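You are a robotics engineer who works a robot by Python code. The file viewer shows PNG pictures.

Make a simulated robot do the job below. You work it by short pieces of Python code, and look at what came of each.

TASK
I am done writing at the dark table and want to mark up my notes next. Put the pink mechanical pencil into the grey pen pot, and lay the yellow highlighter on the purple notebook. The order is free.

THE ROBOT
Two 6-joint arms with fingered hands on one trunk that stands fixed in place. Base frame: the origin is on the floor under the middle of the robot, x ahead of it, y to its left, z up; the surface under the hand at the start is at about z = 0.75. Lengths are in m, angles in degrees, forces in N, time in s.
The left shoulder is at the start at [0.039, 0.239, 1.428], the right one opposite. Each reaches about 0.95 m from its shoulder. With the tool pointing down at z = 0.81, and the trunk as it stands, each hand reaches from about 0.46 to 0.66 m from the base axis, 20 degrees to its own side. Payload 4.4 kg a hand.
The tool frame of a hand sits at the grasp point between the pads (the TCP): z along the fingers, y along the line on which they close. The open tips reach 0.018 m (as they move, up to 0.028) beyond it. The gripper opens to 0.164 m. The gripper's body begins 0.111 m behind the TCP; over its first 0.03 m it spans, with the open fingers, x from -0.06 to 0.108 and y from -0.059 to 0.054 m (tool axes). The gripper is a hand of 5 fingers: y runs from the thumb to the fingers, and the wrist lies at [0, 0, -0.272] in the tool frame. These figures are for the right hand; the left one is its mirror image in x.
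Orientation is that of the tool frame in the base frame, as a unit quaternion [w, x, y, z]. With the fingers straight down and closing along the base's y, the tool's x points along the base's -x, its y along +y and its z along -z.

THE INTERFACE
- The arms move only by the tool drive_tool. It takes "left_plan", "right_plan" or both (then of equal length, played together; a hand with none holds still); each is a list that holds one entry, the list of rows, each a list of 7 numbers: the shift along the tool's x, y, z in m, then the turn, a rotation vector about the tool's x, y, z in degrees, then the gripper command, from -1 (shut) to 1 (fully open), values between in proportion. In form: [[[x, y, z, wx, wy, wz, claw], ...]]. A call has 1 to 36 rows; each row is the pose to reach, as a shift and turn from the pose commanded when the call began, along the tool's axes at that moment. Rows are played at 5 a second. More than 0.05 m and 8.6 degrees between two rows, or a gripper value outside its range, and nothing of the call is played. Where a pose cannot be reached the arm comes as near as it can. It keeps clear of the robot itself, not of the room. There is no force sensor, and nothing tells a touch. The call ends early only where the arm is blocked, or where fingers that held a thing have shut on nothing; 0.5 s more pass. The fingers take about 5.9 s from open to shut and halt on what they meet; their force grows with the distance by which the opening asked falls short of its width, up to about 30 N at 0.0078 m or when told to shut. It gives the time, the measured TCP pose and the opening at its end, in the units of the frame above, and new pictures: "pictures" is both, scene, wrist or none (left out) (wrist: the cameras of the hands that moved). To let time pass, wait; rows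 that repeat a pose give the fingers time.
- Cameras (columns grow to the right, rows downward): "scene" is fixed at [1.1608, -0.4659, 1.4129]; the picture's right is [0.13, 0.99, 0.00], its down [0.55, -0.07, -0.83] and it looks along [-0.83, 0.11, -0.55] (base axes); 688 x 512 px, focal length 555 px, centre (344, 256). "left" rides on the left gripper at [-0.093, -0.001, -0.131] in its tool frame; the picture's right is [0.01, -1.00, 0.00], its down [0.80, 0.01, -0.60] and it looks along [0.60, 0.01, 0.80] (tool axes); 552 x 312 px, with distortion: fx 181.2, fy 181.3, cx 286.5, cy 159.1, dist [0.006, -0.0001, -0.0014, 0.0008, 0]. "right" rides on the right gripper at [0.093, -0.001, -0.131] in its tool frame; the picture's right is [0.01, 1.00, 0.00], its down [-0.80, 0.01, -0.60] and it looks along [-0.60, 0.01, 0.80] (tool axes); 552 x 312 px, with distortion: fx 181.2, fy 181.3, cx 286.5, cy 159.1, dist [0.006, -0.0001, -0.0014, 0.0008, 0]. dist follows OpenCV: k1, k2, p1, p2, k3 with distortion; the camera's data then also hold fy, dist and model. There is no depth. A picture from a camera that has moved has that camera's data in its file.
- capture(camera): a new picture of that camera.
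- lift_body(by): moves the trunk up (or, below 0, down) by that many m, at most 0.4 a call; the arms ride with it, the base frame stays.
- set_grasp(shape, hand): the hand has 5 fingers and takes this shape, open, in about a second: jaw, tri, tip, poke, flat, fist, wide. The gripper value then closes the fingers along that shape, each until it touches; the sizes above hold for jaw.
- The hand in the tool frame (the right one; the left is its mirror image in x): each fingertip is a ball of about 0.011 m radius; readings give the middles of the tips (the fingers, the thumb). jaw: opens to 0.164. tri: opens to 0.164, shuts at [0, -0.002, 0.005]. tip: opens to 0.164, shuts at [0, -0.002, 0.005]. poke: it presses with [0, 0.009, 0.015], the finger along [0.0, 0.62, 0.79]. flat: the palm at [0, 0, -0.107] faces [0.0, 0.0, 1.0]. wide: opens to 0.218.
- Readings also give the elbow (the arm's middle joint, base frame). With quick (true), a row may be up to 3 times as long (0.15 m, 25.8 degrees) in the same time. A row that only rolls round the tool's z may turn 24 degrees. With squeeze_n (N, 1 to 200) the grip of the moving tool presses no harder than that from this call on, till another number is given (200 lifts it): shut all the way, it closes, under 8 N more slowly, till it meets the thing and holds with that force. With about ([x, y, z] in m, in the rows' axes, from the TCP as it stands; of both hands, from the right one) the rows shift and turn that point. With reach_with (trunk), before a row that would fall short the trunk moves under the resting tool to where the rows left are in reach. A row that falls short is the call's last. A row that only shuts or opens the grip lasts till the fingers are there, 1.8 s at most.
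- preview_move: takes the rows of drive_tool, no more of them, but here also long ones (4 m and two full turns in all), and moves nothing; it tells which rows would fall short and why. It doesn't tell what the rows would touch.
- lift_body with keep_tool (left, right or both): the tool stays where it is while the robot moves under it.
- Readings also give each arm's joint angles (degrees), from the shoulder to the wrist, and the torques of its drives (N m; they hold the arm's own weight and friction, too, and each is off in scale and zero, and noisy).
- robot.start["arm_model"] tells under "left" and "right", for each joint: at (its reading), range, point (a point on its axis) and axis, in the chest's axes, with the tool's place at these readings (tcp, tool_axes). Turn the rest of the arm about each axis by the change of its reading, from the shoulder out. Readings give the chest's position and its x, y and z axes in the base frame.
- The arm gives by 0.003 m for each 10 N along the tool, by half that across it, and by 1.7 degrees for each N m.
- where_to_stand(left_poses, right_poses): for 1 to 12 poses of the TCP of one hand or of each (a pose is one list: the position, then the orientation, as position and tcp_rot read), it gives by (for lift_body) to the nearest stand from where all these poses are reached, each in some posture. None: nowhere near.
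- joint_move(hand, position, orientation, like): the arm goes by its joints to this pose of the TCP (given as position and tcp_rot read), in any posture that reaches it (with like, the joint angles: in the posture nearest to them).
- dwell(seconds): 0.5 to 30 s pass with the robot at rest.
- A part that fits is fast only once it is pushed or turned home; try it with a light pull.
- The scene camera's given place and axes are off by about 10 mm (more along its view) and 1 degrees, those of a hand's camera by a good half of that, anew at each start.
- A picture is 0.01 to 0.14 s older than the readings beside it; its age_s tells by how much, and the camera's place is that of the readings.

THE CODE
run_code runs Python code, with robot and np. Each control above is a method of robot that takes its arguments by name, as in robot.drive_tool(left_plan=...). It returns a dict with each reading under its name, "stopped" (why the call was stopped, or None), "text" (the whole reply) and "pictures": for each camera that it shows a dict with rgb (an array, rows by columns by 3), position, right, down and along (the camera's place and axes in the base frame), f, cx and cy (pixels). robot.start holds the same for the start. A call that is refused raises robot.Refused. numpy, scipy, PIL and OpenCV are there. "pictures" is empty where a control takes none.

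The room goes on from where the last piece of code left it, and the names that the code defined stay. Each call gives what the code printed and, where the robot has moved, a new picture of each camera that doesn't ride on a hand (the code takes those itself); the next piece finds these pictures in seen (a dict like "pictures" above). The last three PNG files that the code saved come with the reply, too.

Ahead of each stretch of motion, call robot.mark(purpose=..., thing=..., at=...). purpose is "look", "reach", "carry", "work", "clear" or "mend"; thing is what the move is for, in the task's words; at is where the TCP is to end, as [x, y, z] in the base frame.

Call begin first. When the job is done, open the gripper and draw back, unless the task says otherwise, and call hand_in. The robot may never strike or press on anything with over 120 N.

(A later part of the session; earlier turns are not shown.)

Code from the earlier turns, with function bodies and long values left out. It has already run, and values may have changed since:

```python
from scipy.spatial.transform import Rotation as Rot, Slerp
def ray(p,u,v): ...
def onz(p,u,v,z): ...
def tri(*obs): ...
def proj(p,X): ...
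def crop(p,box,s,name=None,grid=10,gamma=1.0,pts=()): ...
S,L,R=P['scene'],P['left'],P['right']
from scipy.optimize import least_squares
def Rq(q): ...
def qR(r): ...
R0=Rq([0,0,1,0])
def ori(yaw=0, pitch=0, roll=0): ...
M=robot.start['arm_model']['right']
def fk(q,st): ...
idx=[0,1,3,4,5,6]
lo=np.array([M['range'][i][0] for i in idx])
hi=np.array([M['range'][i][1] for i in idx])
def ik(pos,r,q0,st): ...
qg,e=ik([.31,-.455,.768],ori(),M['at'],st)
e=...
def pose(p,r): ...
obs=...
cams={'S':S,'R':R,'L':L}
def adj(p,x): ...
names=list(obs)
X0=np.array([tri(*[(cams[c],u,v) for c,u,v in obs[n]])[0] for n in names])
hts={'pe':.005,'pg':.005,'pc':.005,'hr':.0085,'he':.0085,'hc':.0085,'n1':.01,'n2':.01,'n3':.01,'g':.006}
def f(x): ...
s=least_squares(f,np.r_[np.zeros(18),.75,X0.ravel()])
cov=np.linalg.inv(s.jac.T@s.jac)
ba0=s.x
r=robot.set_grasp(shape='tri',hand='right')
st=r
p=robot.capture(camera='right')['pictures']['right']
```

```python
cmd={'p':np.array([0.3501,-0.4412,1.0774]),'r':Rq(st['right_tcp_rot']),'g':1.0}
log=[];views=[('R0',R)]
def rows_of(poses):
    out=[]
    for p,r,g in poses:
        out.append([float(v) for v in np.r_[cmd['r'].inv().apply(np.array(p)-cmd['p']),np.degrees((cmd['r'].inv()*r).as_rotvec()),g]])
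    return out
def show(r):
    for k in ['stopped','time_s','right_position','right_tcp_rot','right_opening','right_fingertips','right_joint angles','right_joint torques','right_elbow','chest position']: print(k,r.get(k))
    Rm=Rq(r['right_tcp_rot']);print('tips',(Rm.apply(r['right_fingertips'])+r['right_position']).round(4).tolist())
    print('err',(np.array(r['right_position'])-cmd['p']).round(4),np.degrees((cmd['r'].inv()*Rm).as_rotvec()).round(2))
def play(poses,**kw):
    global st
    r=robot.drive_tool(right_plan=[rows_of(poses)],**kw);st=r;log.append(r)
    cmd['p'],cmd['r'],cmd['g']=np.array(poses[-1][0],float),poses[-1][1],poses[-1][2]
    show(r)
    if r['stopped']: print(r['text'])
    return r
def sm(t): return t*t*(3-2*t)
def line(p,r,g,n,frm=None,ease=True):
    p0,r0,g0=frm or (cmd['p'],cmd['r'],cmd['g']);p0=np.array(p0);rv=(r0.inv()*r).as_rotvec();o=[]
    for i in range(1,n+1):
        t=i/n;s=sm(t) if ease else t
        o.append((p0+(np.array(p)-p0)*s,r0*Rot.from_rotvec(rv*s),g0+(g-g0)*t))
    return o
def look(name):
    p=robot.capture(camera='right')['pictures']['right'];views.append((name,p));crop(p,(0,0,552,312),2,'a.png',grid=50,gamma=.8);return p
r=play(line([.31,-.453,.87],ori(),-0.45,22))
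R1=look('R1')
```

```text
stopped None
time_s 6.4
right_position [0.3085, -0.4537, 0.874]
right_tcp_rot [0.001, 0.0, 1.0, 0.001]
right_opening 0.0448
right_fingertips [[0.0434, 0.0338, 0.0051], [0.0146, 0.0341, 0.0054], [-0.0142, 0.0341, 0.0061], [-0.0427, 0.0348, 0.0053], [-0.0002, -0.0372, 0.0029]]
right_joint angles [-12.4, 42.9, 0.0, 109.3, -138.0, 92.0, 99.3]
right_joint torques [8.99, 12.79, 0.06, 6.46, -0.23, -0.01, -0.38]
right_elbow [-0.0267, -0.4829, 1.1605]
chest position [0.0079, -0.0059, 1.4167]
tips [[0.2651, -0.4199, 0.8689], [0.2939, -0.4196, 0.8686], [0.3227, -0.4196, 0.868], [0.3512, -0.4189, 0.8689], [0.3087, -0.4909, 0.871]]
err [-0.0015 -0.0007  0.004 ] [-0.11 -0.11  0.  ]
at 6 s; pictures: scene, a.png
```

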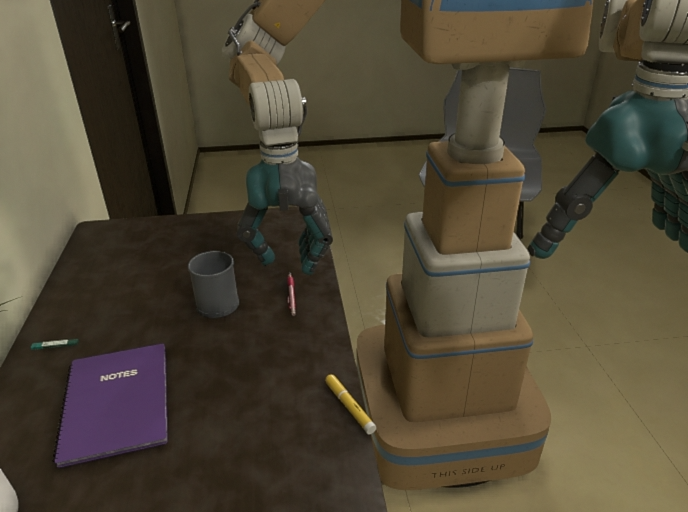

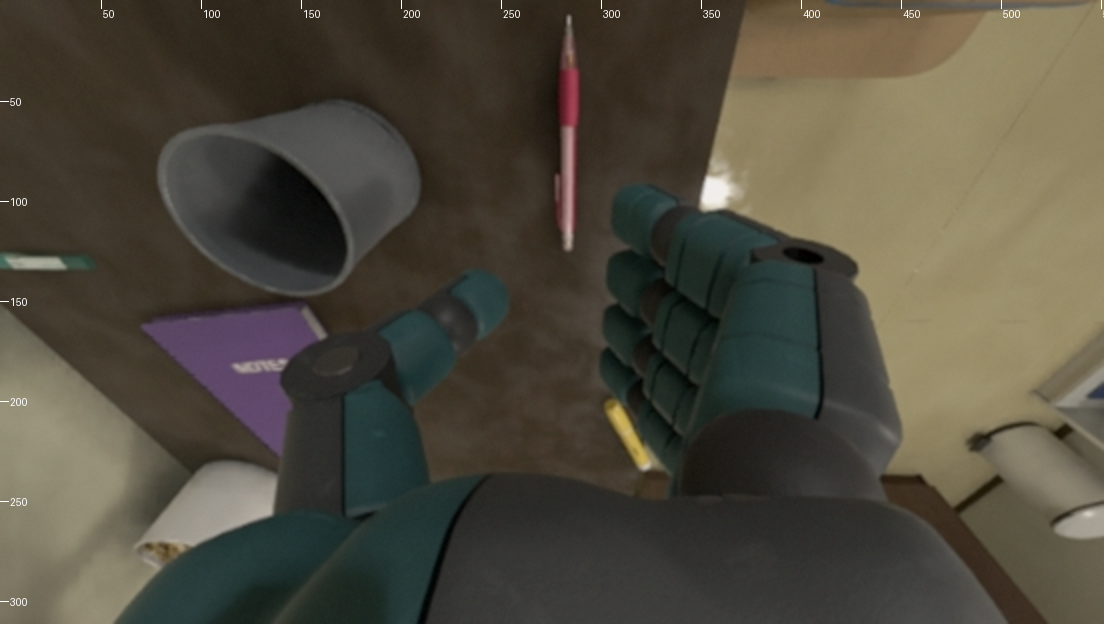

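```python
crop(R1,(250,0,320,135),9,'a.png',gamma=.8)
crop(R1,(0,40,220,190),6,'b.png',gamma=.8)
S1=seen['scene']
tips=Rq(st['right_tcp_rot']).apply(st['right_fingertips'])+st['right_position']
crop(S1,(225,200,345,325),9,'c.png',gamma=.7,pts=[proj(adj(S,ba0[:6]),t) for t in tips])
print(R1['position'],R1['age_s'])
```

```text
[ 0.2174 -0.454   1.003 ] 0.042
at 6 s; pictures: a.png, b.png, c.png
```

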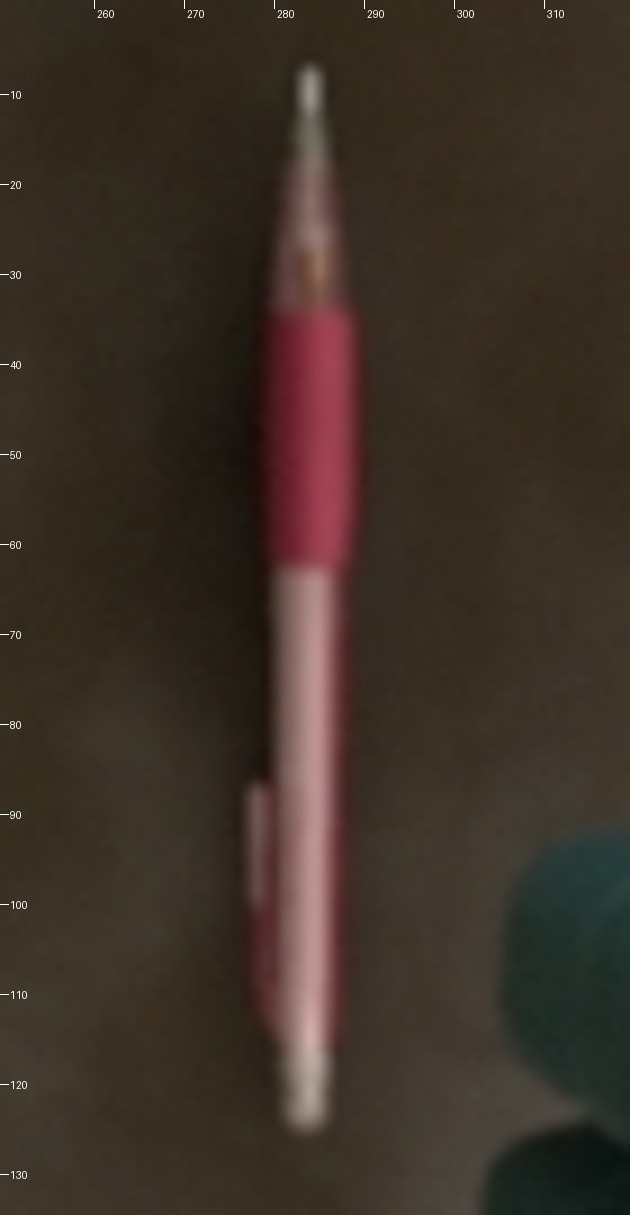

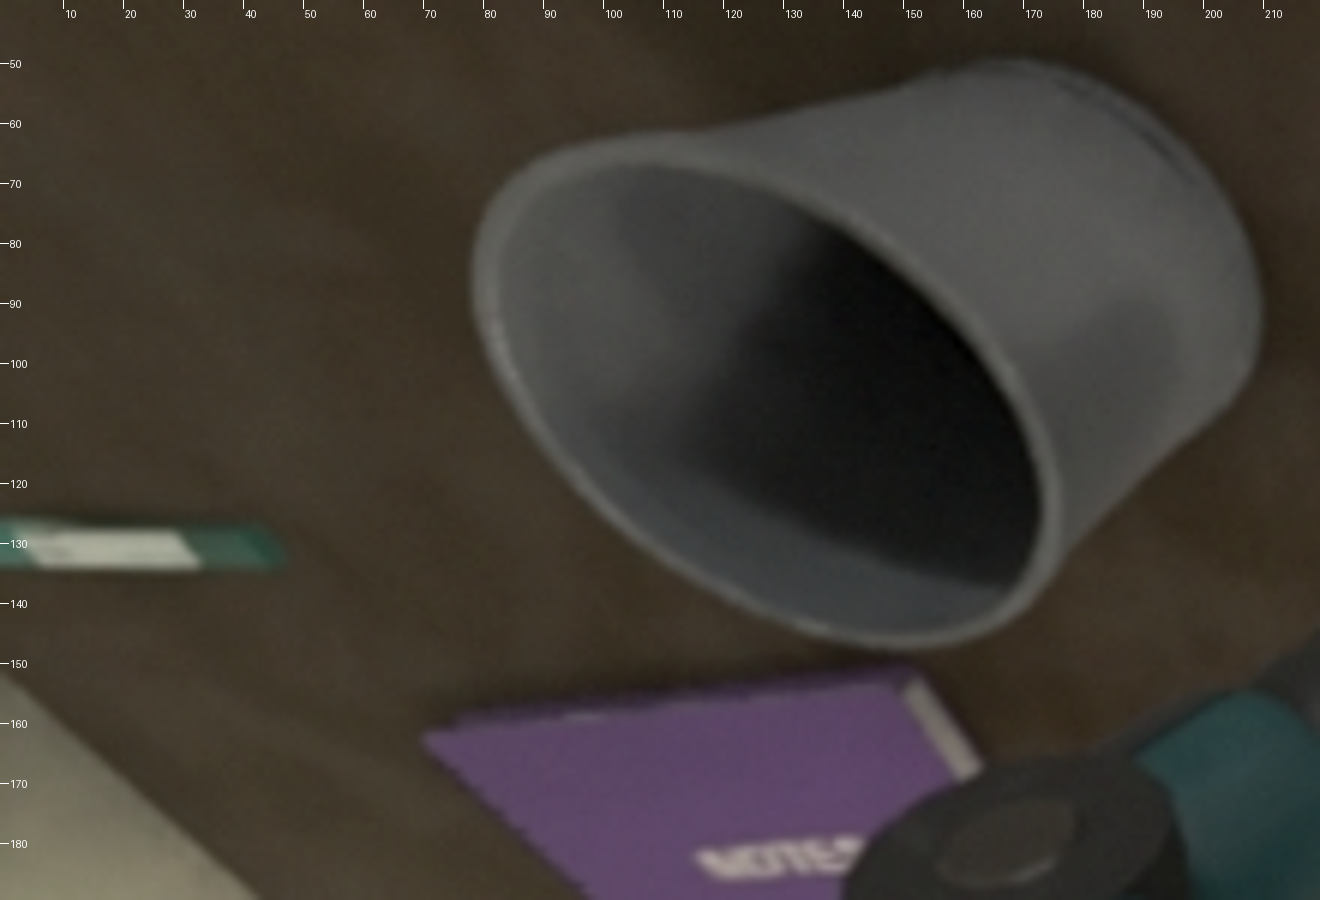

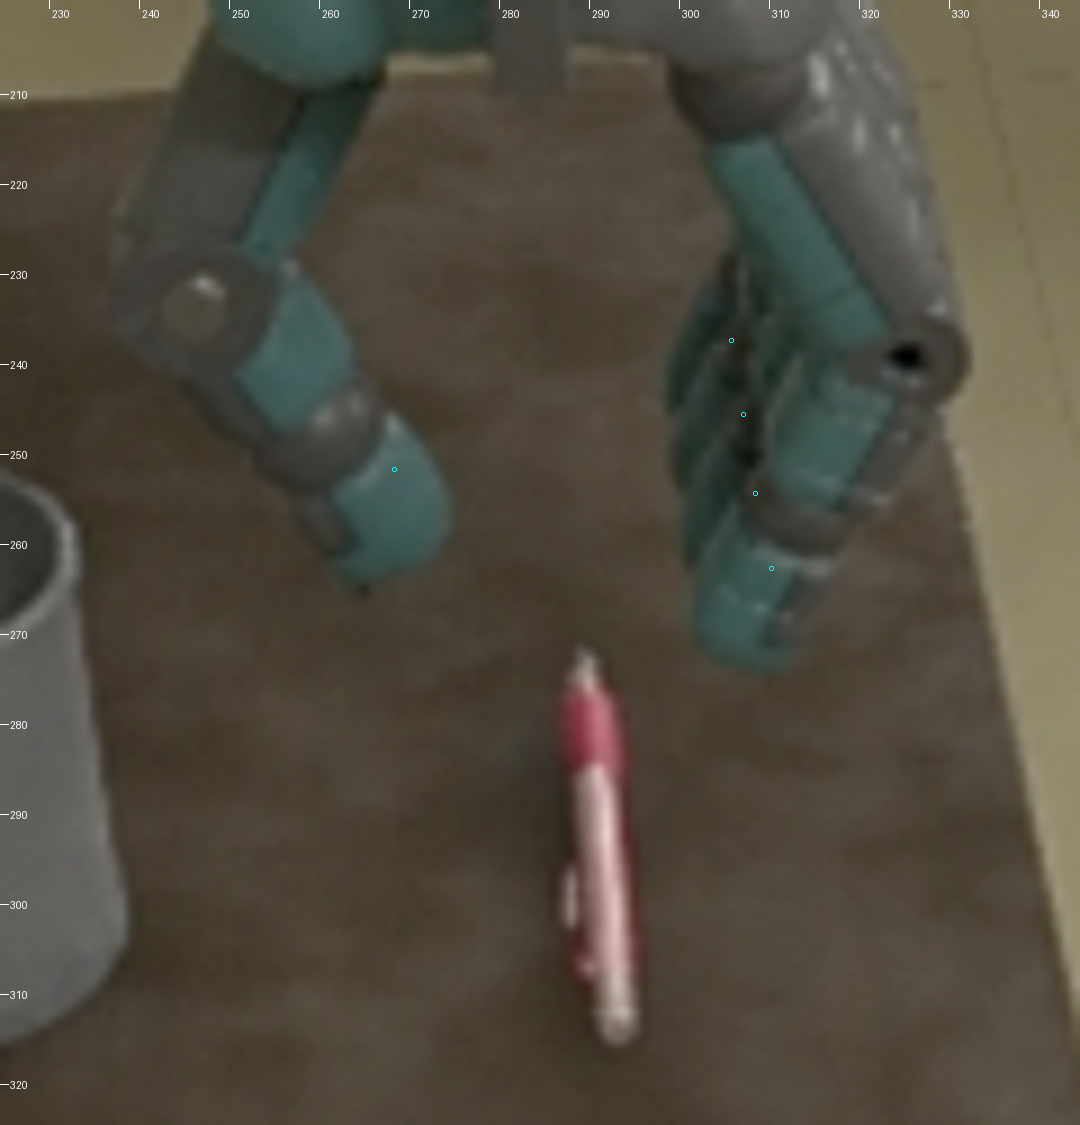

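```python
cams['R1']=R1
obs['pe'].append(('R1',283.5,124.3));obs['pg'].append(('R1',283.8,62.0));obs['pc'].append(('R1',284,34.3))
obs['n1'].append(('R1',149.8,153.0));obs['n3'].append(('R1',69.5,162))
obs['pt']=[('R1',284,6.8),('S',289.4,271.8)];hts['pt']=.005
rimpts={'R1':[(105,64.3),(80.3,86),(86,104),(105,127.5),(130,142.5),(150,146),(170,139),(174.8,123),(166,99),(145,78)],
'R':[(188,13.3),(171.5,33),(180,57.5),(202,68.8),(217.8,48),(210,27.5)],'S':[(213,251.2),(188.8,265),(206,275),(232.2,260),(197,254.8),(222,271)]}
known=[('S',tips[4],267.3,256.3),('S',tips[3],308,266.5),('R1',tips[0],320.5,108),('R1',tips[4],239.5,149)]
def BA():
    global names,sol,CS,XS
    names=[n for n in obs if n!='rim'];X0=np.array([tri(*[(cams[c],u,v) for c,u,v in obs[n]])[0] for n in names])
    def cs_(x): return {k:adj(cams[k],x[6*'SRL'.index(k[0]):][:6]) for k in cams}
    def f(x):
        cs=cs_(x);X=x[23:].reshape(-1,3);r=[]
        for n,Xi in zip(names,X):
            for c,u,v in obs[n]: r+=list((proj(cs[c],Xi)-[u,v])/.6)
            if n in hts: r.append((Xi[2]-x[18]-hts[n])/(.0015 if n[0] in 'ph' else .004))
        for c in rimpts:
            for u,v in rimpts[c]: r.append((np.linalg.norm(onz(cs[c],u,v,x[21])[:2]-x[19:21])-x[22])/.0012)
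        for c,Xk,u,v in known: r+=list((proj(cs[c],Xk)-[u,v])/(1.5 if c=='S' else 3))
        r+=list(x[:3]/.008)+list(x[3:6]/.012)+list(x[6:9]/.004)+list(x[9:12]/.007)+list(x[12:15]/.004)+list(x[15:18]/.007)
        return np.array(r)
    s=least_squares(f,np.r_[np.zeros(18),.75,.28,-.6,.845,.04,X0.ravel()],loss='soft_l1');cov=np.linalg.inv(s.jac.T@s.jac)
    print(s.cost,s.x[:18],'table',s.x[18],np.sqrt(cov[18,18]),'pot',s.x[19:23])
    sol=s.x;CS=cs_(sol);XS=dict(zip(names,s.x[23:].reshape(-1,3)))
    for n in names:print(n,XS[n],[(c,(proj(CS[c],XS[n])-[u,v]).round(1).tolist()) for c,u,v in obs[n]])
    for c,Xk,u,v in known: print(c,proj(CS[c],Xk)-[u,v])
BA()
zp=XS['pe'][2]
for u,v in [(278.3,86.5),(278.5,114),(276.8,95),(280,80),(288,80),(278.8,48),(289.2,48),(283.5,116)]:print(u,v,onz(CS['R1'],u,v,zp))
```

```text
20.108134060381058 [ 0.002  -0.0077 -0.0011  0.0038  0.0019  0.0068  0.0058  0.0005 -0.0122 -0.0042 -0.0007 -0.0075  0.0026 -0.0024  0.0022  0.0082 -0.0018 -0.0045] table 0.7506683483116011 0.0022959680229183103 pot [ 0.2815 -0.5957  0.8479  0.0394]
pe [ 0.3381 -0.4512  0.7552] [('S', [0.1, -0.1]), ('R', [-0.1, 0.1]), ('R1', [-0.0, 0.0])]
pg [ 0.2516 -0.4514  0.7558] [('S', [-0.1, 0.0]), ('R', [-0.2, 0.1]), ('R1', [0.2, -0.1])]
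pc [ 0.2227 -0.4515  0.7568] [('S', [-0.0, 0.4]), ('R', [-0.3, 0.2]), ('R1', [0.2, -0.2])]
hr [ 0.5536 -0.3858  0.7588] [('S', [0.2, -0.2]), ('R', [-0.3, -0.2]), ('L', [0.1, -0.2])]
he [ 0.627  -0.3542  0.7598] [('S', [0.3, 0.7]), ('R', [-0.2, -0.1]), ('L', [0.3, 2.4])]
hc [ 0.5145 -0.4023  0.7586] [('S', [-0.3, -0.5]), ('R', [0.1, 0.3]), ('L', [-0.3, -0.6])]
n1 [ 0.3943 -0.6796  0.7594] [('S', [-0.2, -0.3]), ('R', [0.1, 0.6]), ('L', [-0.1, -0.2]), ('R1', [0.0, -0.3])]
n2 [ 0.6028 -0.6492  0.7614] [('S', [-0.3, -0.1]), ('R', [1.2, -0.1])]
n3 [ 0.4161 -0.8269  0.7616] [('S', [0.1, 0.0]), ('R', [-1.1, 0.1]), ('R1', [0.2, -0.1])]
g [ 0.3589 -0.8741  0.7545] [('S', [0.1, -0.0]), ('R', [-0.1, 0.1])]
pt [ 0.1986 -0.4518  0.7555] [('R1', [0.2, 0.0]), ('S', [-0.4, -0.1])]
S [-0.509  -0.6968]
S [0.6143 0.0872]
R1 [-0.02   -1.6903]
R1 [0.5833 1.4331]
278.3 86.5 [ 0.2816 -0.4588  0.7552]
278.5 114 [ 0.3212 -0.4588  0.7552]
276.8 95 [ 0.2931 -0.461   0.7552]
280 80 [ 0.2732 -0.4565  0.7552]
288 80 [ 0.273  -0.4458  0.7552]
278.8 48 [ 0.2367 -0.4579  0.7552]
289.2 48 [ 0.2365 -0.4452  0.7552]
283.5 116 [ 0.3243 -0.4513  0.7552]
at 6 s; pictures: none, as the robot has not moved
```

```python
def off(): return np.array(st['right_position'])-cmd['p']
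robot.mark(purpose='reach',thing='pink mechanical pencil',at=[0.306,-0.4515,0.767])
r=play(line(np.array([.306,-.4515,.780])-off(),ori(0,0,-4),-0.64,9))
R2=look('R2');S2=robot.capture(camera='scene')['pictures']['scene']
tips2=Rq(st['right_tcp_rot']).apply(st['right_fingertips'])+st['right_position']
A2=adj(R2,sol[6:12])
crop(R2,(210,0,370,210),6,'b.png',gamma=.8,pts=[proj(A2,XS[n]) for n in ['pe','pg','pc','pt']]+[proj(A2,t) for t in tips2])
crop(S2,(245,240,345,335),9,'c.png',gamma=.7,pts=[proj(CS['S'],t) for t in tips2])
```

```text
stopped None
time_s 8.7
right_position [0.3075, -0.4511, 0.7791]
right_tcp_rot [0.001, -0.002, 0.999, 0.034]
right_opening 0.0276
right_fingertips [[0.0424, 0.026, 0.0068], [0.0139, 0.0262, 0.0072], [-0.0139, 0.0263, 0.0067], [-0.043, 0.0258, 0.0068], [0.0003, -0.0264, 0.0032]]
right_joint angles [-11.0, 34.1, 0.0, 93.1, -142.0, 81.7, 87.7]
right_joint torques [8.35, 12.59, 0.15, 7.16, -0.03, -0.15, -0.27]
right_elbow [-0.0171, -0.4431, 1.1236]
chest position [0.0082, -0.0057, 1.4167]
tips [[0.265, -0.4249, 0.774], [0.2935, -0.4245, 0.7737], [0.3213, -0.4244, 0.7742], [0.3504, -0.4247, 0.7742], [0.3073, -0.4772, 0.7741]]
err [ 0.     -0.0003  0.0031] [ 0.1  -0.11 -0.23]
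at 9 s; pictures: scene, a.png, b.png, c.png
```

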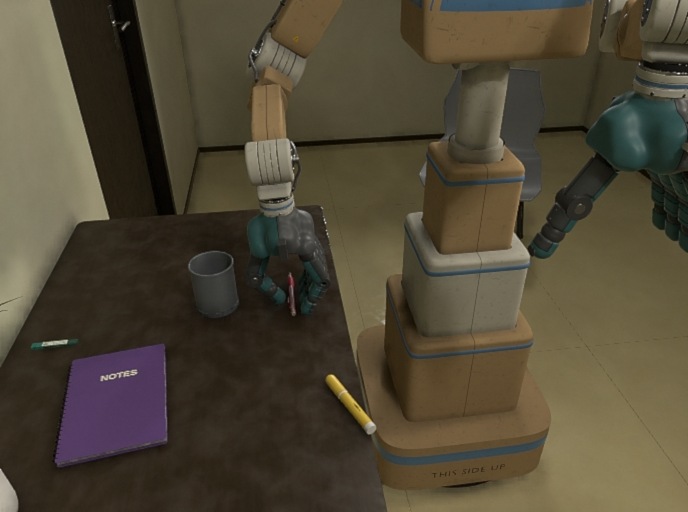

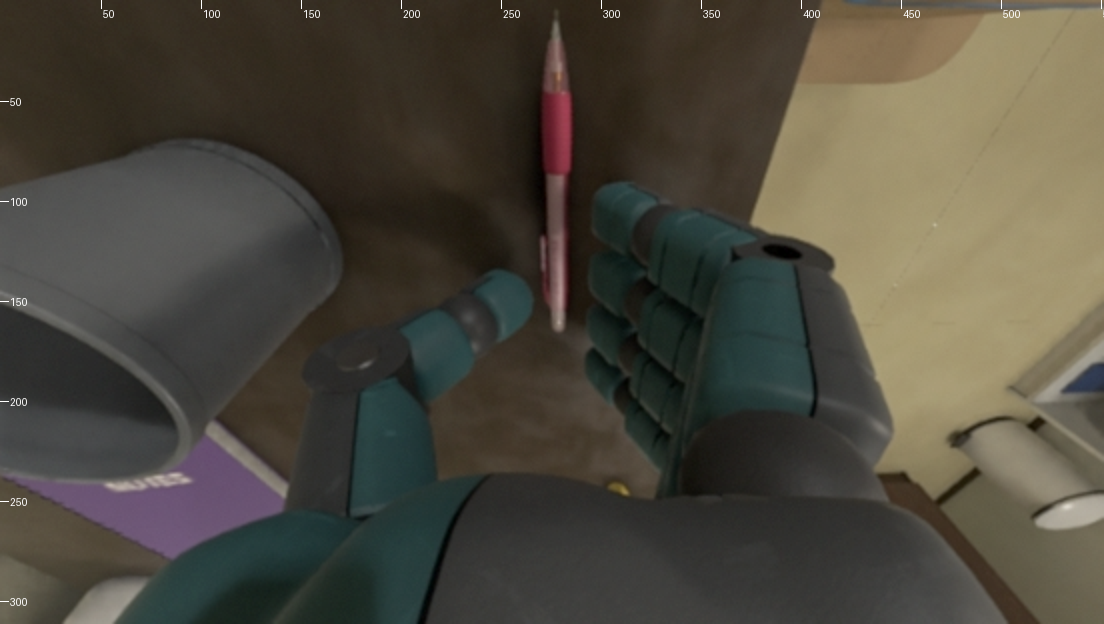

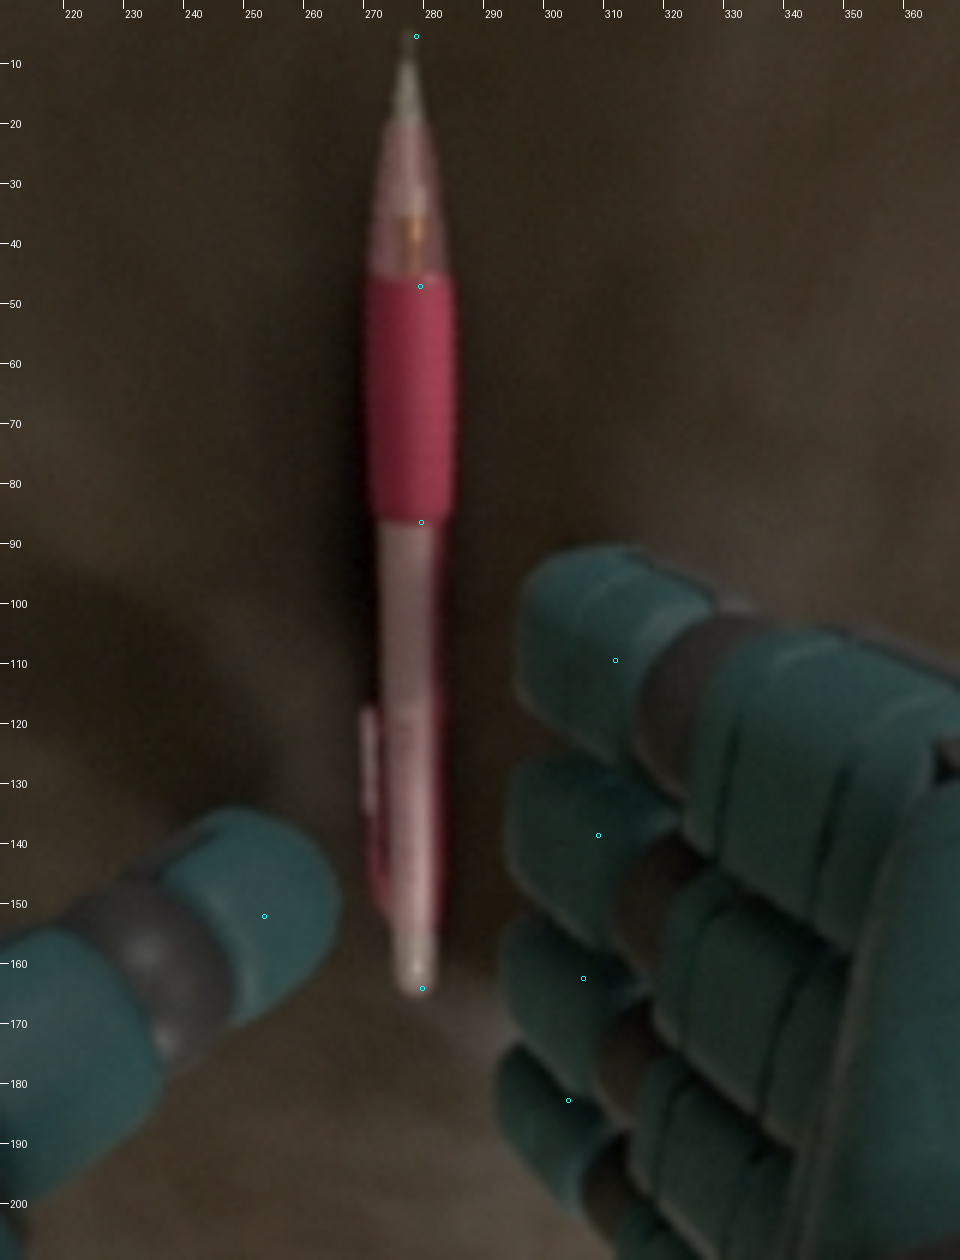

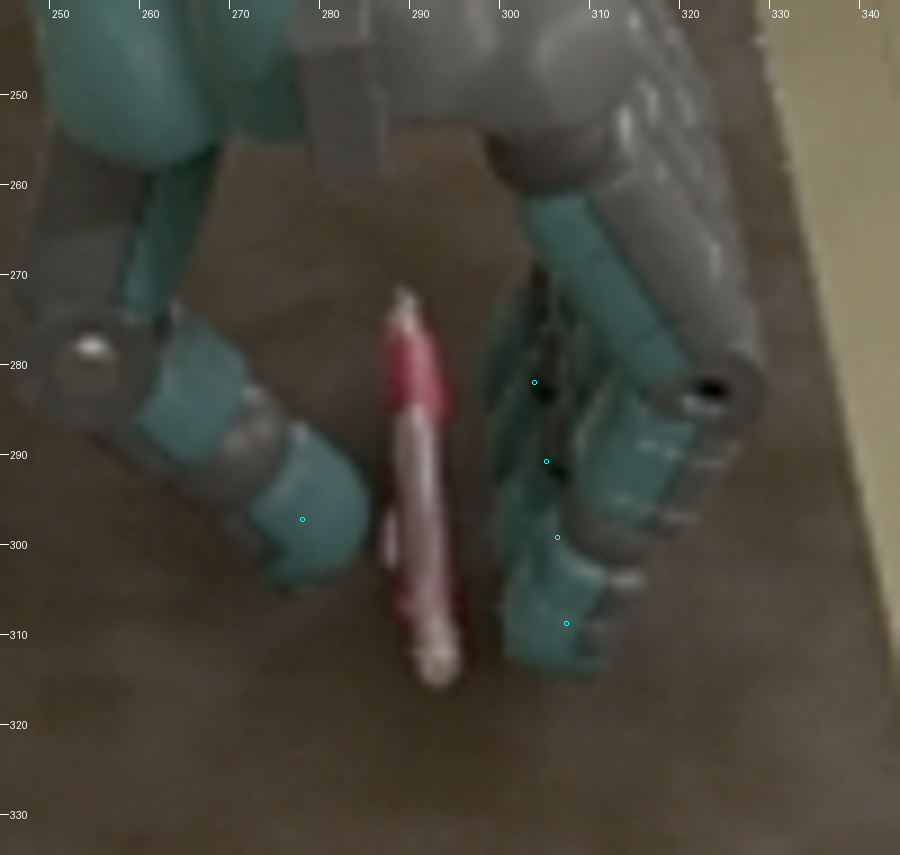

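```python
cams['R2']=R2
obs['pe'].append(('R2',278.7,164.3));obs['pg'].append(('R2',278.2,86));obs['pc'].append(('R2',278,46));obs['pt'].append(('R2',277.7,4.8))
known+=[('S',tips2[4],278.5,296.5),('S',tips2[3],307,308)]
BA()
zt=sol[18]
tgt=np.array([.3065,XS['pe'][1]-.0008,zt+.011+.005+.0003]);print(tgt)
assert abs(zt-.75)<.003
r=play(line(tgt-off(),ori(0,0,-4.5),-0.70,4))
```

```text
23.060939368223018 [ 0.0025 -0.0077 -0.0012  0.0025  0.0013  0.0083  0.0067  0.0001 -0.0112 -0.003  -0.0033 -0.0096  0.0021 -0.0026  0.0023  0.0081 -0.0016 -0.0054] table 0.7490515032312197 0.0019116261196656943 pot [ 0.2816 -0.596   0.8469  0.0395]
pe [ 0.3382 -0.4519  0.7538] [('S', [-0.0, -0.1]), ('R', [-0.1, 0.2]), ('R1', [-0.5, 0.0]), ('R2', [0.3, -0.1])]
pg [ 0.2514 -0.452   0.7541] [('S', [-0.1, 0.1]), ('R', [-0.2, 0.2]), ('R1', [-0.3, -0.2]), ('R2', [0.4, 0.1])]
pc [ 0.2221 -0.452   0.7548] [('S', [-0.0, 0.4]), ('R', [-0.2, 0.1]), ('R1', [-0.3, -0.8]), ('R2', [0.3, 0.2])]
hr [ 0.5535 -0.3863  0.7572] [('S', [0.2, -0.2]), ('R', [-0.2, -0.1]), ('L', [0.1, -0.2])]
he [ 0.6269 -0.3547  0.7581] [('S', [0.3, 0.6]), ('R', [-0.1, -0.1]), ('L', [0.3, 2.5])]
hc [ 0.5145 -0.4029  0.7569] [('S', [-0.3, -0.6]), ('R', [0.1, 0.3]), ('L', [-0.3, -0.7])]
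n1 [ 0.3945 -0.6803  0.7583] [('S', [-0.1, -0.3]), ('R', [0.3, 0.7]), ('L', [-0.0, -0.2]), ('R1', [-0.1, -0.3])]
n2 [ 0.6028 -0.65    0.7603] [('S', [-0.3, -0.0]), ('R', [1.2, -0.1])]
n3 [ 0.4163 -0.8277  0.761 ] [('S', [0.2, 0.1]), ('R', [-0.9, 0.2]), ('R1', [0.2, -0.1])]
g [ 0.3587 -0.8752  0.7538] [('S', [-0.0, -0.1]), ('R', [0.0, 0.0])]
pt [ 0.1983 -0.4521  0.7538] [('R1', [-0.1, -0.2]), ('S', [-0.3, -0.1]), ('R2', [0.2, 0.2])]
S [-0.3943 -1.2832]
S [ 0.729  -0.5672]
R1 [-0.3189 -1.2302]
R1 [-0.1044  1.9623]
S [-0.1852  0.081 ]
S [0.6524 0.1613]
[ 0.3065 -0.4527  0.7654]
stopped None
time_s 10.0
right_position [0.3065, -0.4553, 0.7698]
right_tcp_rot [0.0, -0.001, 0.999, 0.032]
right_opening 0.0262
right_fingertips [[0.0421, 0.0226, 0.0066], [0.0139, 0.023, 0.0056], [-0.0142, 0.0227, 0.0056], [-0.0427, 0.0234, 0.006], [-0.0005, -0.0241, 0.0012]]
right_joint angles [-10.5, 33.7, 0.0, 91.1, -142.6, 80.6, 86.7]
right_joint torques [6.18, 6.64, 0.27, 5.18, 1.03, -0.69, -0.38]
right_elbow [-0.0144, -0.437, 1.1226]
chest position [0.0067, -0.0038, 1.4167]
tips [[0.2644, -0.4324, 0.7647], [0.2926, -0.432, 0.7657], [0.3207, -0.4323, 0.7657], [0.3492, -0.4315, 0.7653], [0.307, -0.4793, 0.7671]]
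err [ 0.     -0.0029  0.0075] [ 0.83  0.   -0.11]
at 10 s; pictures: scene
```

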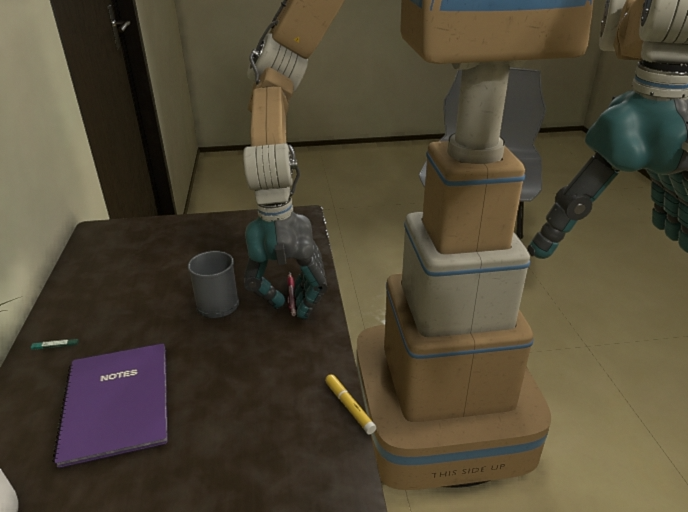

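```python
p1=cmd['p']+[0,0,.0052]
ps=line(p1,ori(0,0,-4),-0.72,2)+[(p1,ori(0,0,-4),-1.0)]
r=play(ps,squeeze_n=10)
def check():
    global Rn,Sn,tp,An
    Rn=look('Rn');Sn=robot.capture(camera='scene')['pictures']['scene']
    tp=Rq(st['right_tcp_rot']).apply(st['right_fingertips'])+st['right_position']
    An=adj(Rn,sol[6:12])
    crop(Rn,(200,0,370,210),5,'b.png',gamma=.7,pts=[proj(An,t) for t in tp])
    u,v=proj(CS['S'],st['right_position']).astype(int)
    crop(Sn,(u-70,v-60,u+70,v+70),7,'c.png',gamma=.7)
check()
```

```text
stopped None
time_s 11.9
right_position [0.3076, -0.4538, 0.7717]
right_tcp_rot [0.002, 0.0, 0.999, 0.035]
right_opening 0.0002
right_fingertips [[0.0429, 0.0103, 0.0066], [0.0135, 0.0091, 0.0064], [-0.0144, 0.0105, 0.0066], [-0.0433, 0.0101, 0.0069], [-0.0002, -0.0128, 0.0038]]
right_joint angles [-10.8, 33.8, 0.0, 91.6, -142.2, 80.6, 86.9]
right_joint torques [7.04, 10.96, 0.3, 6.39, 0.55, -0.11, -0.35]
right_elbow [-0.019, -0.438, 1.1227]
chest position [0.0064, -0.0055, 1.4165]
tips [[0.2647, -0.4431, 0.7657], [0.2941, -0.4443, 0.7659], [0.322, -0.4429, 0.7659], [0.3509, -0.4432, 0.7657], [0.3078, -0.4663, 0.767]]
err [ 0.0011 -0.0014  0.0042] [-0.01 -0.23 -0.01]
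at 12 s; pictures: scene, a.png, b.png, c.png
```

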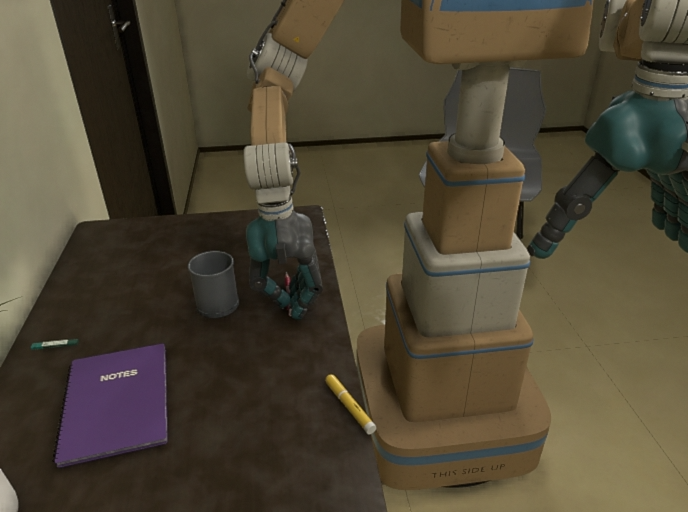

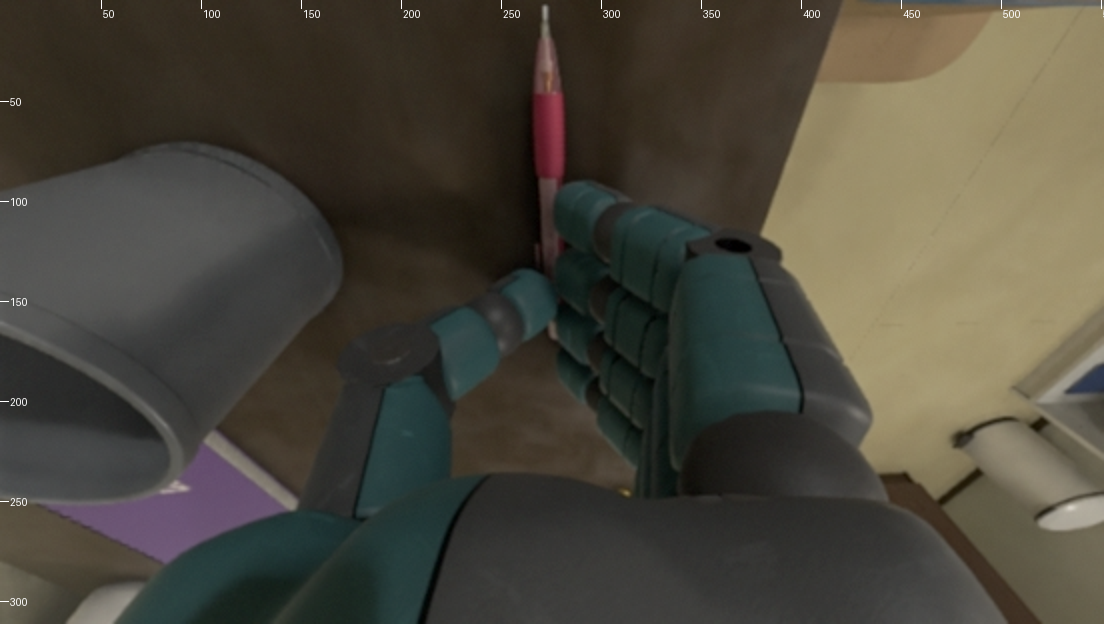

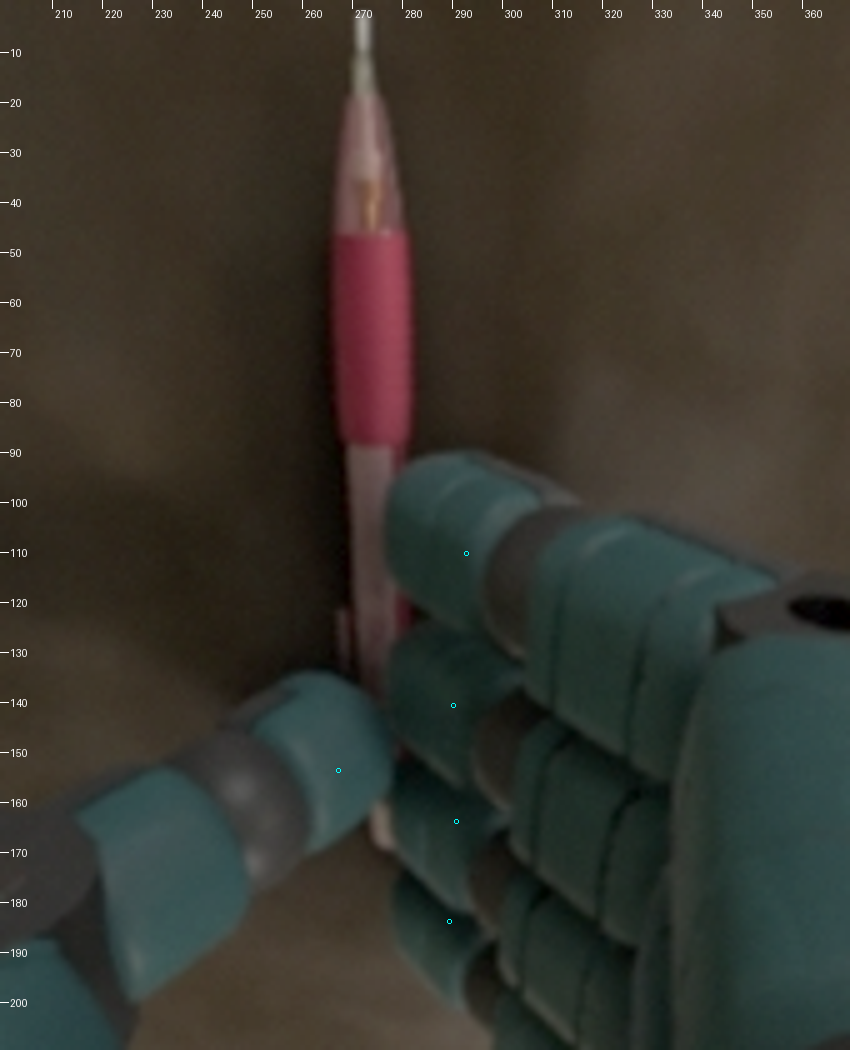

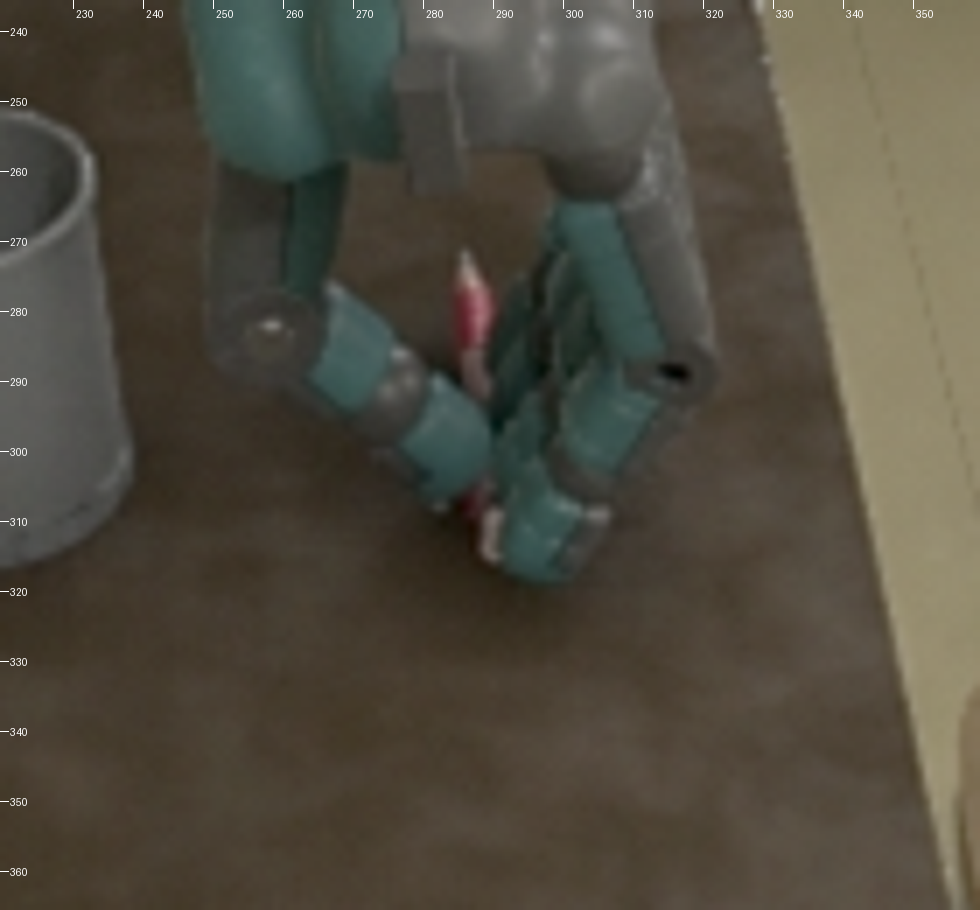

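```python
def avg(cam,n=8):
    ps=[robot.capture(camera=cam)['pictures'][cam] for _ in range(n)]
    p=dict(ps[-1]);p['rgb']=np.mean([q['rgb'] for q in ps],0).astype(np.uint8);return p
Sa=avg('scene',4)
lt=Rq(st['left_tcp_rot']).apply(st['left_fingertips'])+st['left_position']
crop(Sa,(510,170,620,275),10,'a.png',gamma=.6,pts=[proj(CS['S'],lt[4])])
t0=Rq(robot.start['right_tcp_rot']).apply(robot.start['right_fingertips'])+robot.start['right_position']
crop(S,(205,110,370,185),8,'b.png',gamma=.6,pts=[proj(CS['S'],t) for t in t0])
crop(Sa,(255,265,325,330),15,'c.png',gamma=.55,pts=[proj(CS['S'],t) for t in tp])
for u,v in [(272,2),(273.8,46),(274.5,88),(276.5,169)]:print(onz(An,u,v,.7545))
print(onz(CS['S'],286,271.8,.754),onz(CS['S'],290.3,314,.754))
```

```text
[ 0.1965 -0.4585  0.7545]
[ 0.2205 -0.4579  0.7545]
[ 0.2501 -0.458   0.7545]
[ 0.3382 -0.4575  0.7545]
[ 0.1978 -0.4586  0.754 ] [ 0.3379 -0.4573  0.754 ]
at 12 s; pictures: a.png, b.png, c.png
```

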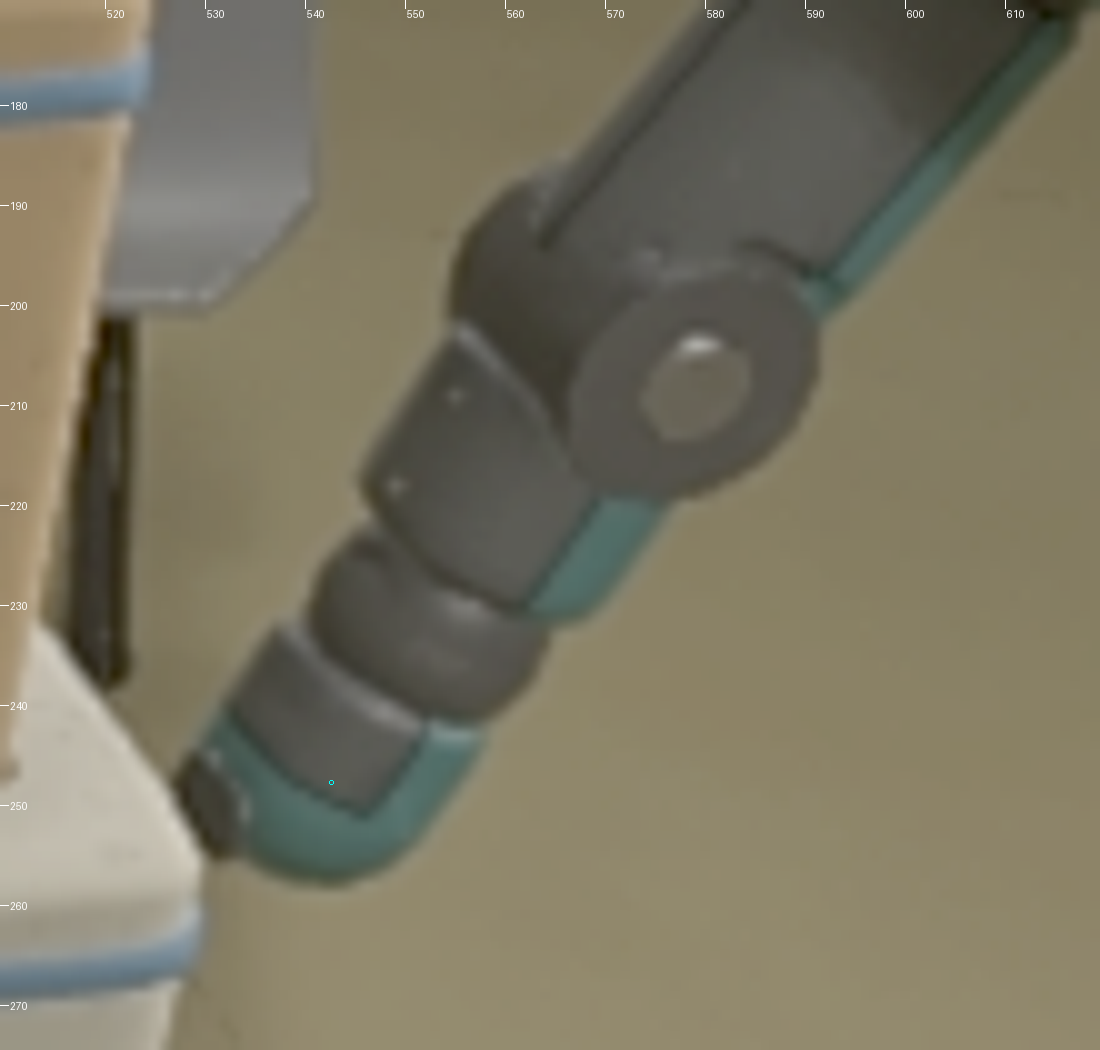

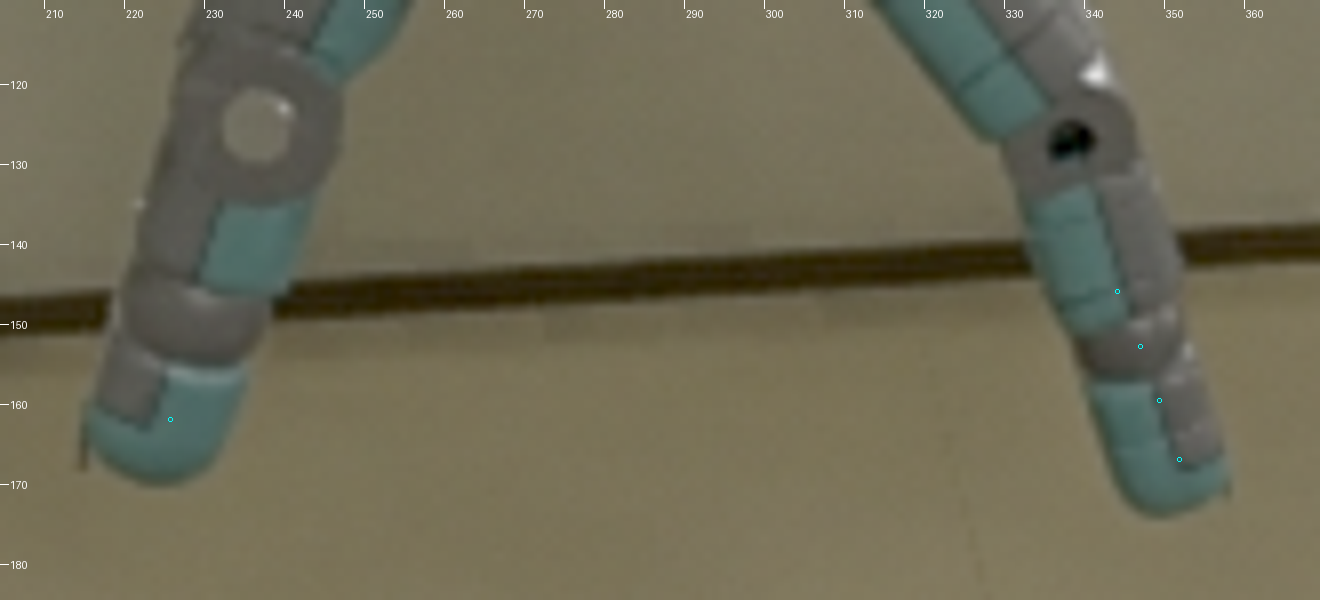

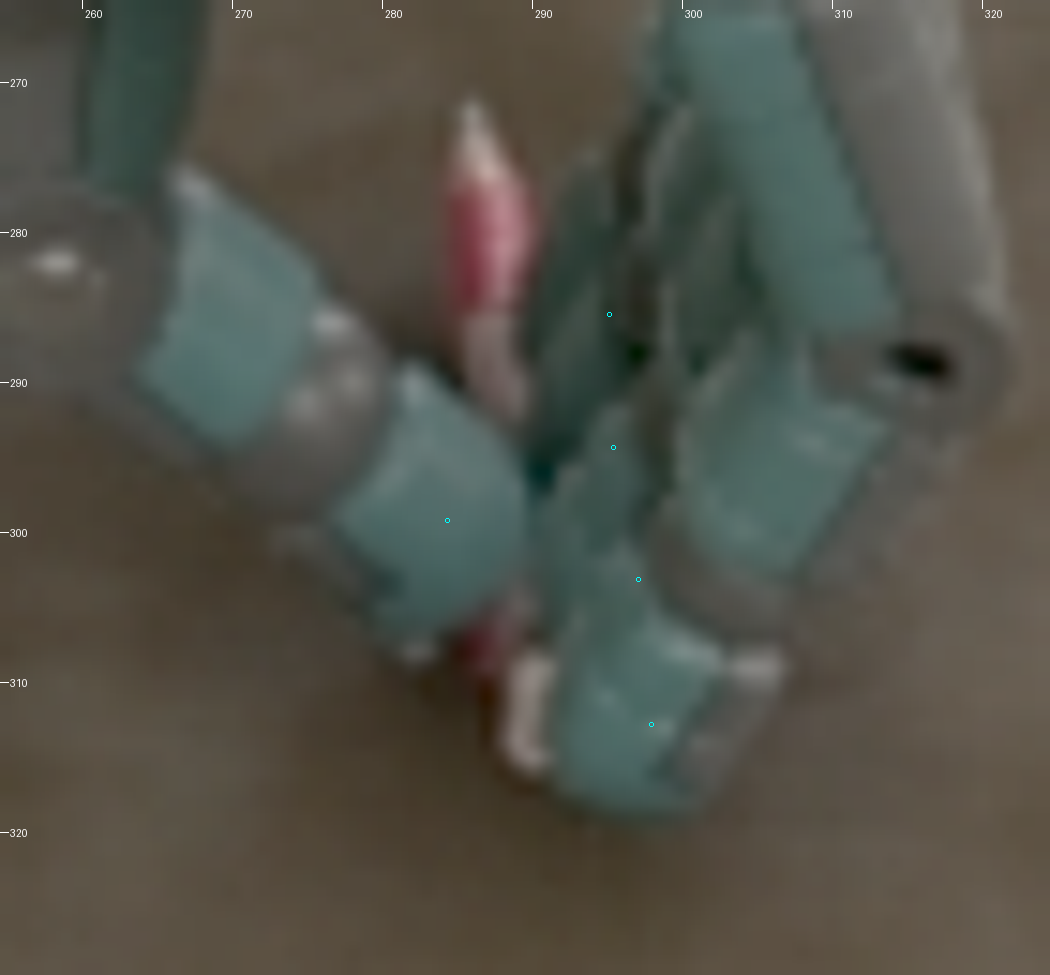

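```python
ql,e=ik([.237,-.456,.90],ori(),st['right_joint angles'],st);print(ql.round(),e)
for pitch in (65,75,85):
  for d in (-90,-60,-30,-15,0,15,30,45):
    best=[]
    for seed in ([-20,51,0,44,-25,73,142],[-30,20,0,80,70,45,55],[-30,20,0,80,-110,-45,-125]):
        q,e=ik([.28,-.596,.91],ori(d+180,pitch),seed,st)
        if e<1e-4: best.append((np.abs(q-ql).max().round(),q.round().tolist()))
    if best:
        b=min(best);pts=fk(b[1],st)[2];print(pitch,d,b,'el',pts[3].round(2),'wr',pts[5].round(2))
```

```text
[ -24.   53.    0.  119. -131.   85.  106.] 3.533312126090436e-09
65 -90 (np.float64(261.0), [-14.0, 15.0, 0.0, 99.0, 130.0, 87.0, 3.0]) el [-0.04 -0.33  1.08] wr [ 0.28 -0.35  1.02]
65 -60 (np.float64(263.0), [-32.0, 21.0, 0.0, 109.0, 132.0, 55.0, -1.0]) el [-0.15 -0.36  1.13] wr [ 0.16 -0.38  1.03]
65 -30 (np.float64(252.0), [-43.0, 37.0, 0.0, 105.0, 121.0, 23.0, 18.0]) el [-0.2  -0.43  1.21] wr [ 0.07 -0.47  1.03]
65 -15 (np.float64(200.0), [-45.0, 45.0, 0.0, 97.0, 70.0, 14.0, 70.0]) el [-0.2  -0.47  1.24] wr [ 0.04 -0.53  1.02]
65 0 (np.float64(142.0), [-43.0, 51.0, 0.0, 87.0, 12.0, 23.0, 127.0]) el [-0.17 -0.5   1.26] wr [ 0.04 -0.6   1.02]
65 15 (np.float64(121.0), [-38.0, 54.0, 0.0, 75.0, -10.0, 41.0, 143.0]) el [-0.14 -0.52  1.25] wr [ 0.04 -0.66  1.02]
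65 30 (np.float64(107.0), [-28.0, 55.0, 0.0, 59.0, -24.0, 62.0, 147.0]) el [-0.1  -0.53  1.23] wr [ 0.07 -0.72  1.02]
65 45 (np.float64(92.0), [-12.0, 55.0, 0.0, 37.0, -39.0, 85.0, 144.0]) el [-0.01 -0.53  1.22] wr [ 0.11 -0.77  1.03]
75 -90 (np.float64(246.0), [-13.0, 11.0, 0.0, 91.0, 115.0, 84.0, 10.0]) el [-0.04 -0.31  1.07] wr [ 0.28 -0.34  0.98]
75 -60 (np.float64(242.0), [-31.0, 16.0, 0.0, 101.0, 111.0, 51.0, 12.0]) el [-0.15 -0.33  1.11] wr [ 0.15 -0.37  0.98]
75 -30 (np.float64(214.0), [-41.0, 31.0, 0.0, 97.0, 83.0, 26.0, 49.0]) el [-0.2  -0.4   1.18] wr [ 0.06 -0.46  0.98]
75 -15 (np.float64(174.0), [-42.0, 39.0, 0.0, 89.0, 43.0, 25.0, 91.0]) el [-0.19 -0.44  1.21] wr [ 0.03 -0.53  0.98]
75 0 (np.float64(143.0), [-39.0, 45.0, 0.0, 78.0, 12.0, 37.0, 122.0]) el [-0.17 -0.48  1.22] wr [ 0.02 -0.6   0.98]
75 15 (np.float64(125.0), [-32.0, 48.0, 0.0, 64.0, -6.0, 55.0, 136.0]) el [-0.13 -0.5   1.21] wr [ 0.03 -0.66  0.98]
75 30 (np.float64(110.0), [-20.0, 50.0, 0.0, 43.0, -21.0, 77.0, 141.0]) el [-0.06 -0.51  1.2 ] wr [ 0.05 -0.73  0.98]
85 -90 (np.float64(233.0), [-10.0, 9.0, 0.0, 81.0, 103.0, 84.0, 19.0]) el [-0.02 -0.3   1.07] wr [ 0.28 -0.33  0.94]
85 -60 (np.float64(222.0), [-28.0, 13.0, 0.0, 91.0, 91.0, 53.0, 29.0]) el [-0.13 -0.31  1.1 ] wr [ 0.15 -0.36  0.93]
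85 -30 (np.float64(189.0), [-37.0, 26.0, 0.0, 87.0, 58.0, 36.0, 70.0]) el [-0.18 -0.38  1.15] wr [ 0.05 -0.46  0.93]
85 -15 (np.float64(163.0), [-37.0, 34.0, 0.0, 79.0, 32.0, 40.0, 98.0]) el [-0.17 -0.42  1.18] wr [ 0.02 -0.53  0.94]
85 0 (np.float64(143.0), [-34.0, 40.0, 0.0, 66.0, 12.0, 52.0, 120.0]) el [-0.15 -0.46  1.19] wr [ 0.   -0.6   0.94]
85 15 (np.float64(127.0), [-25.0, 43.0, 0.0, 49.0, -4.0, 70.0, 132.0]) el [-0.1  -0.48  1.18] wr [ 0.02 -0.66  0.93]
at 12 s; pictures: none, as the robot has not moved
```

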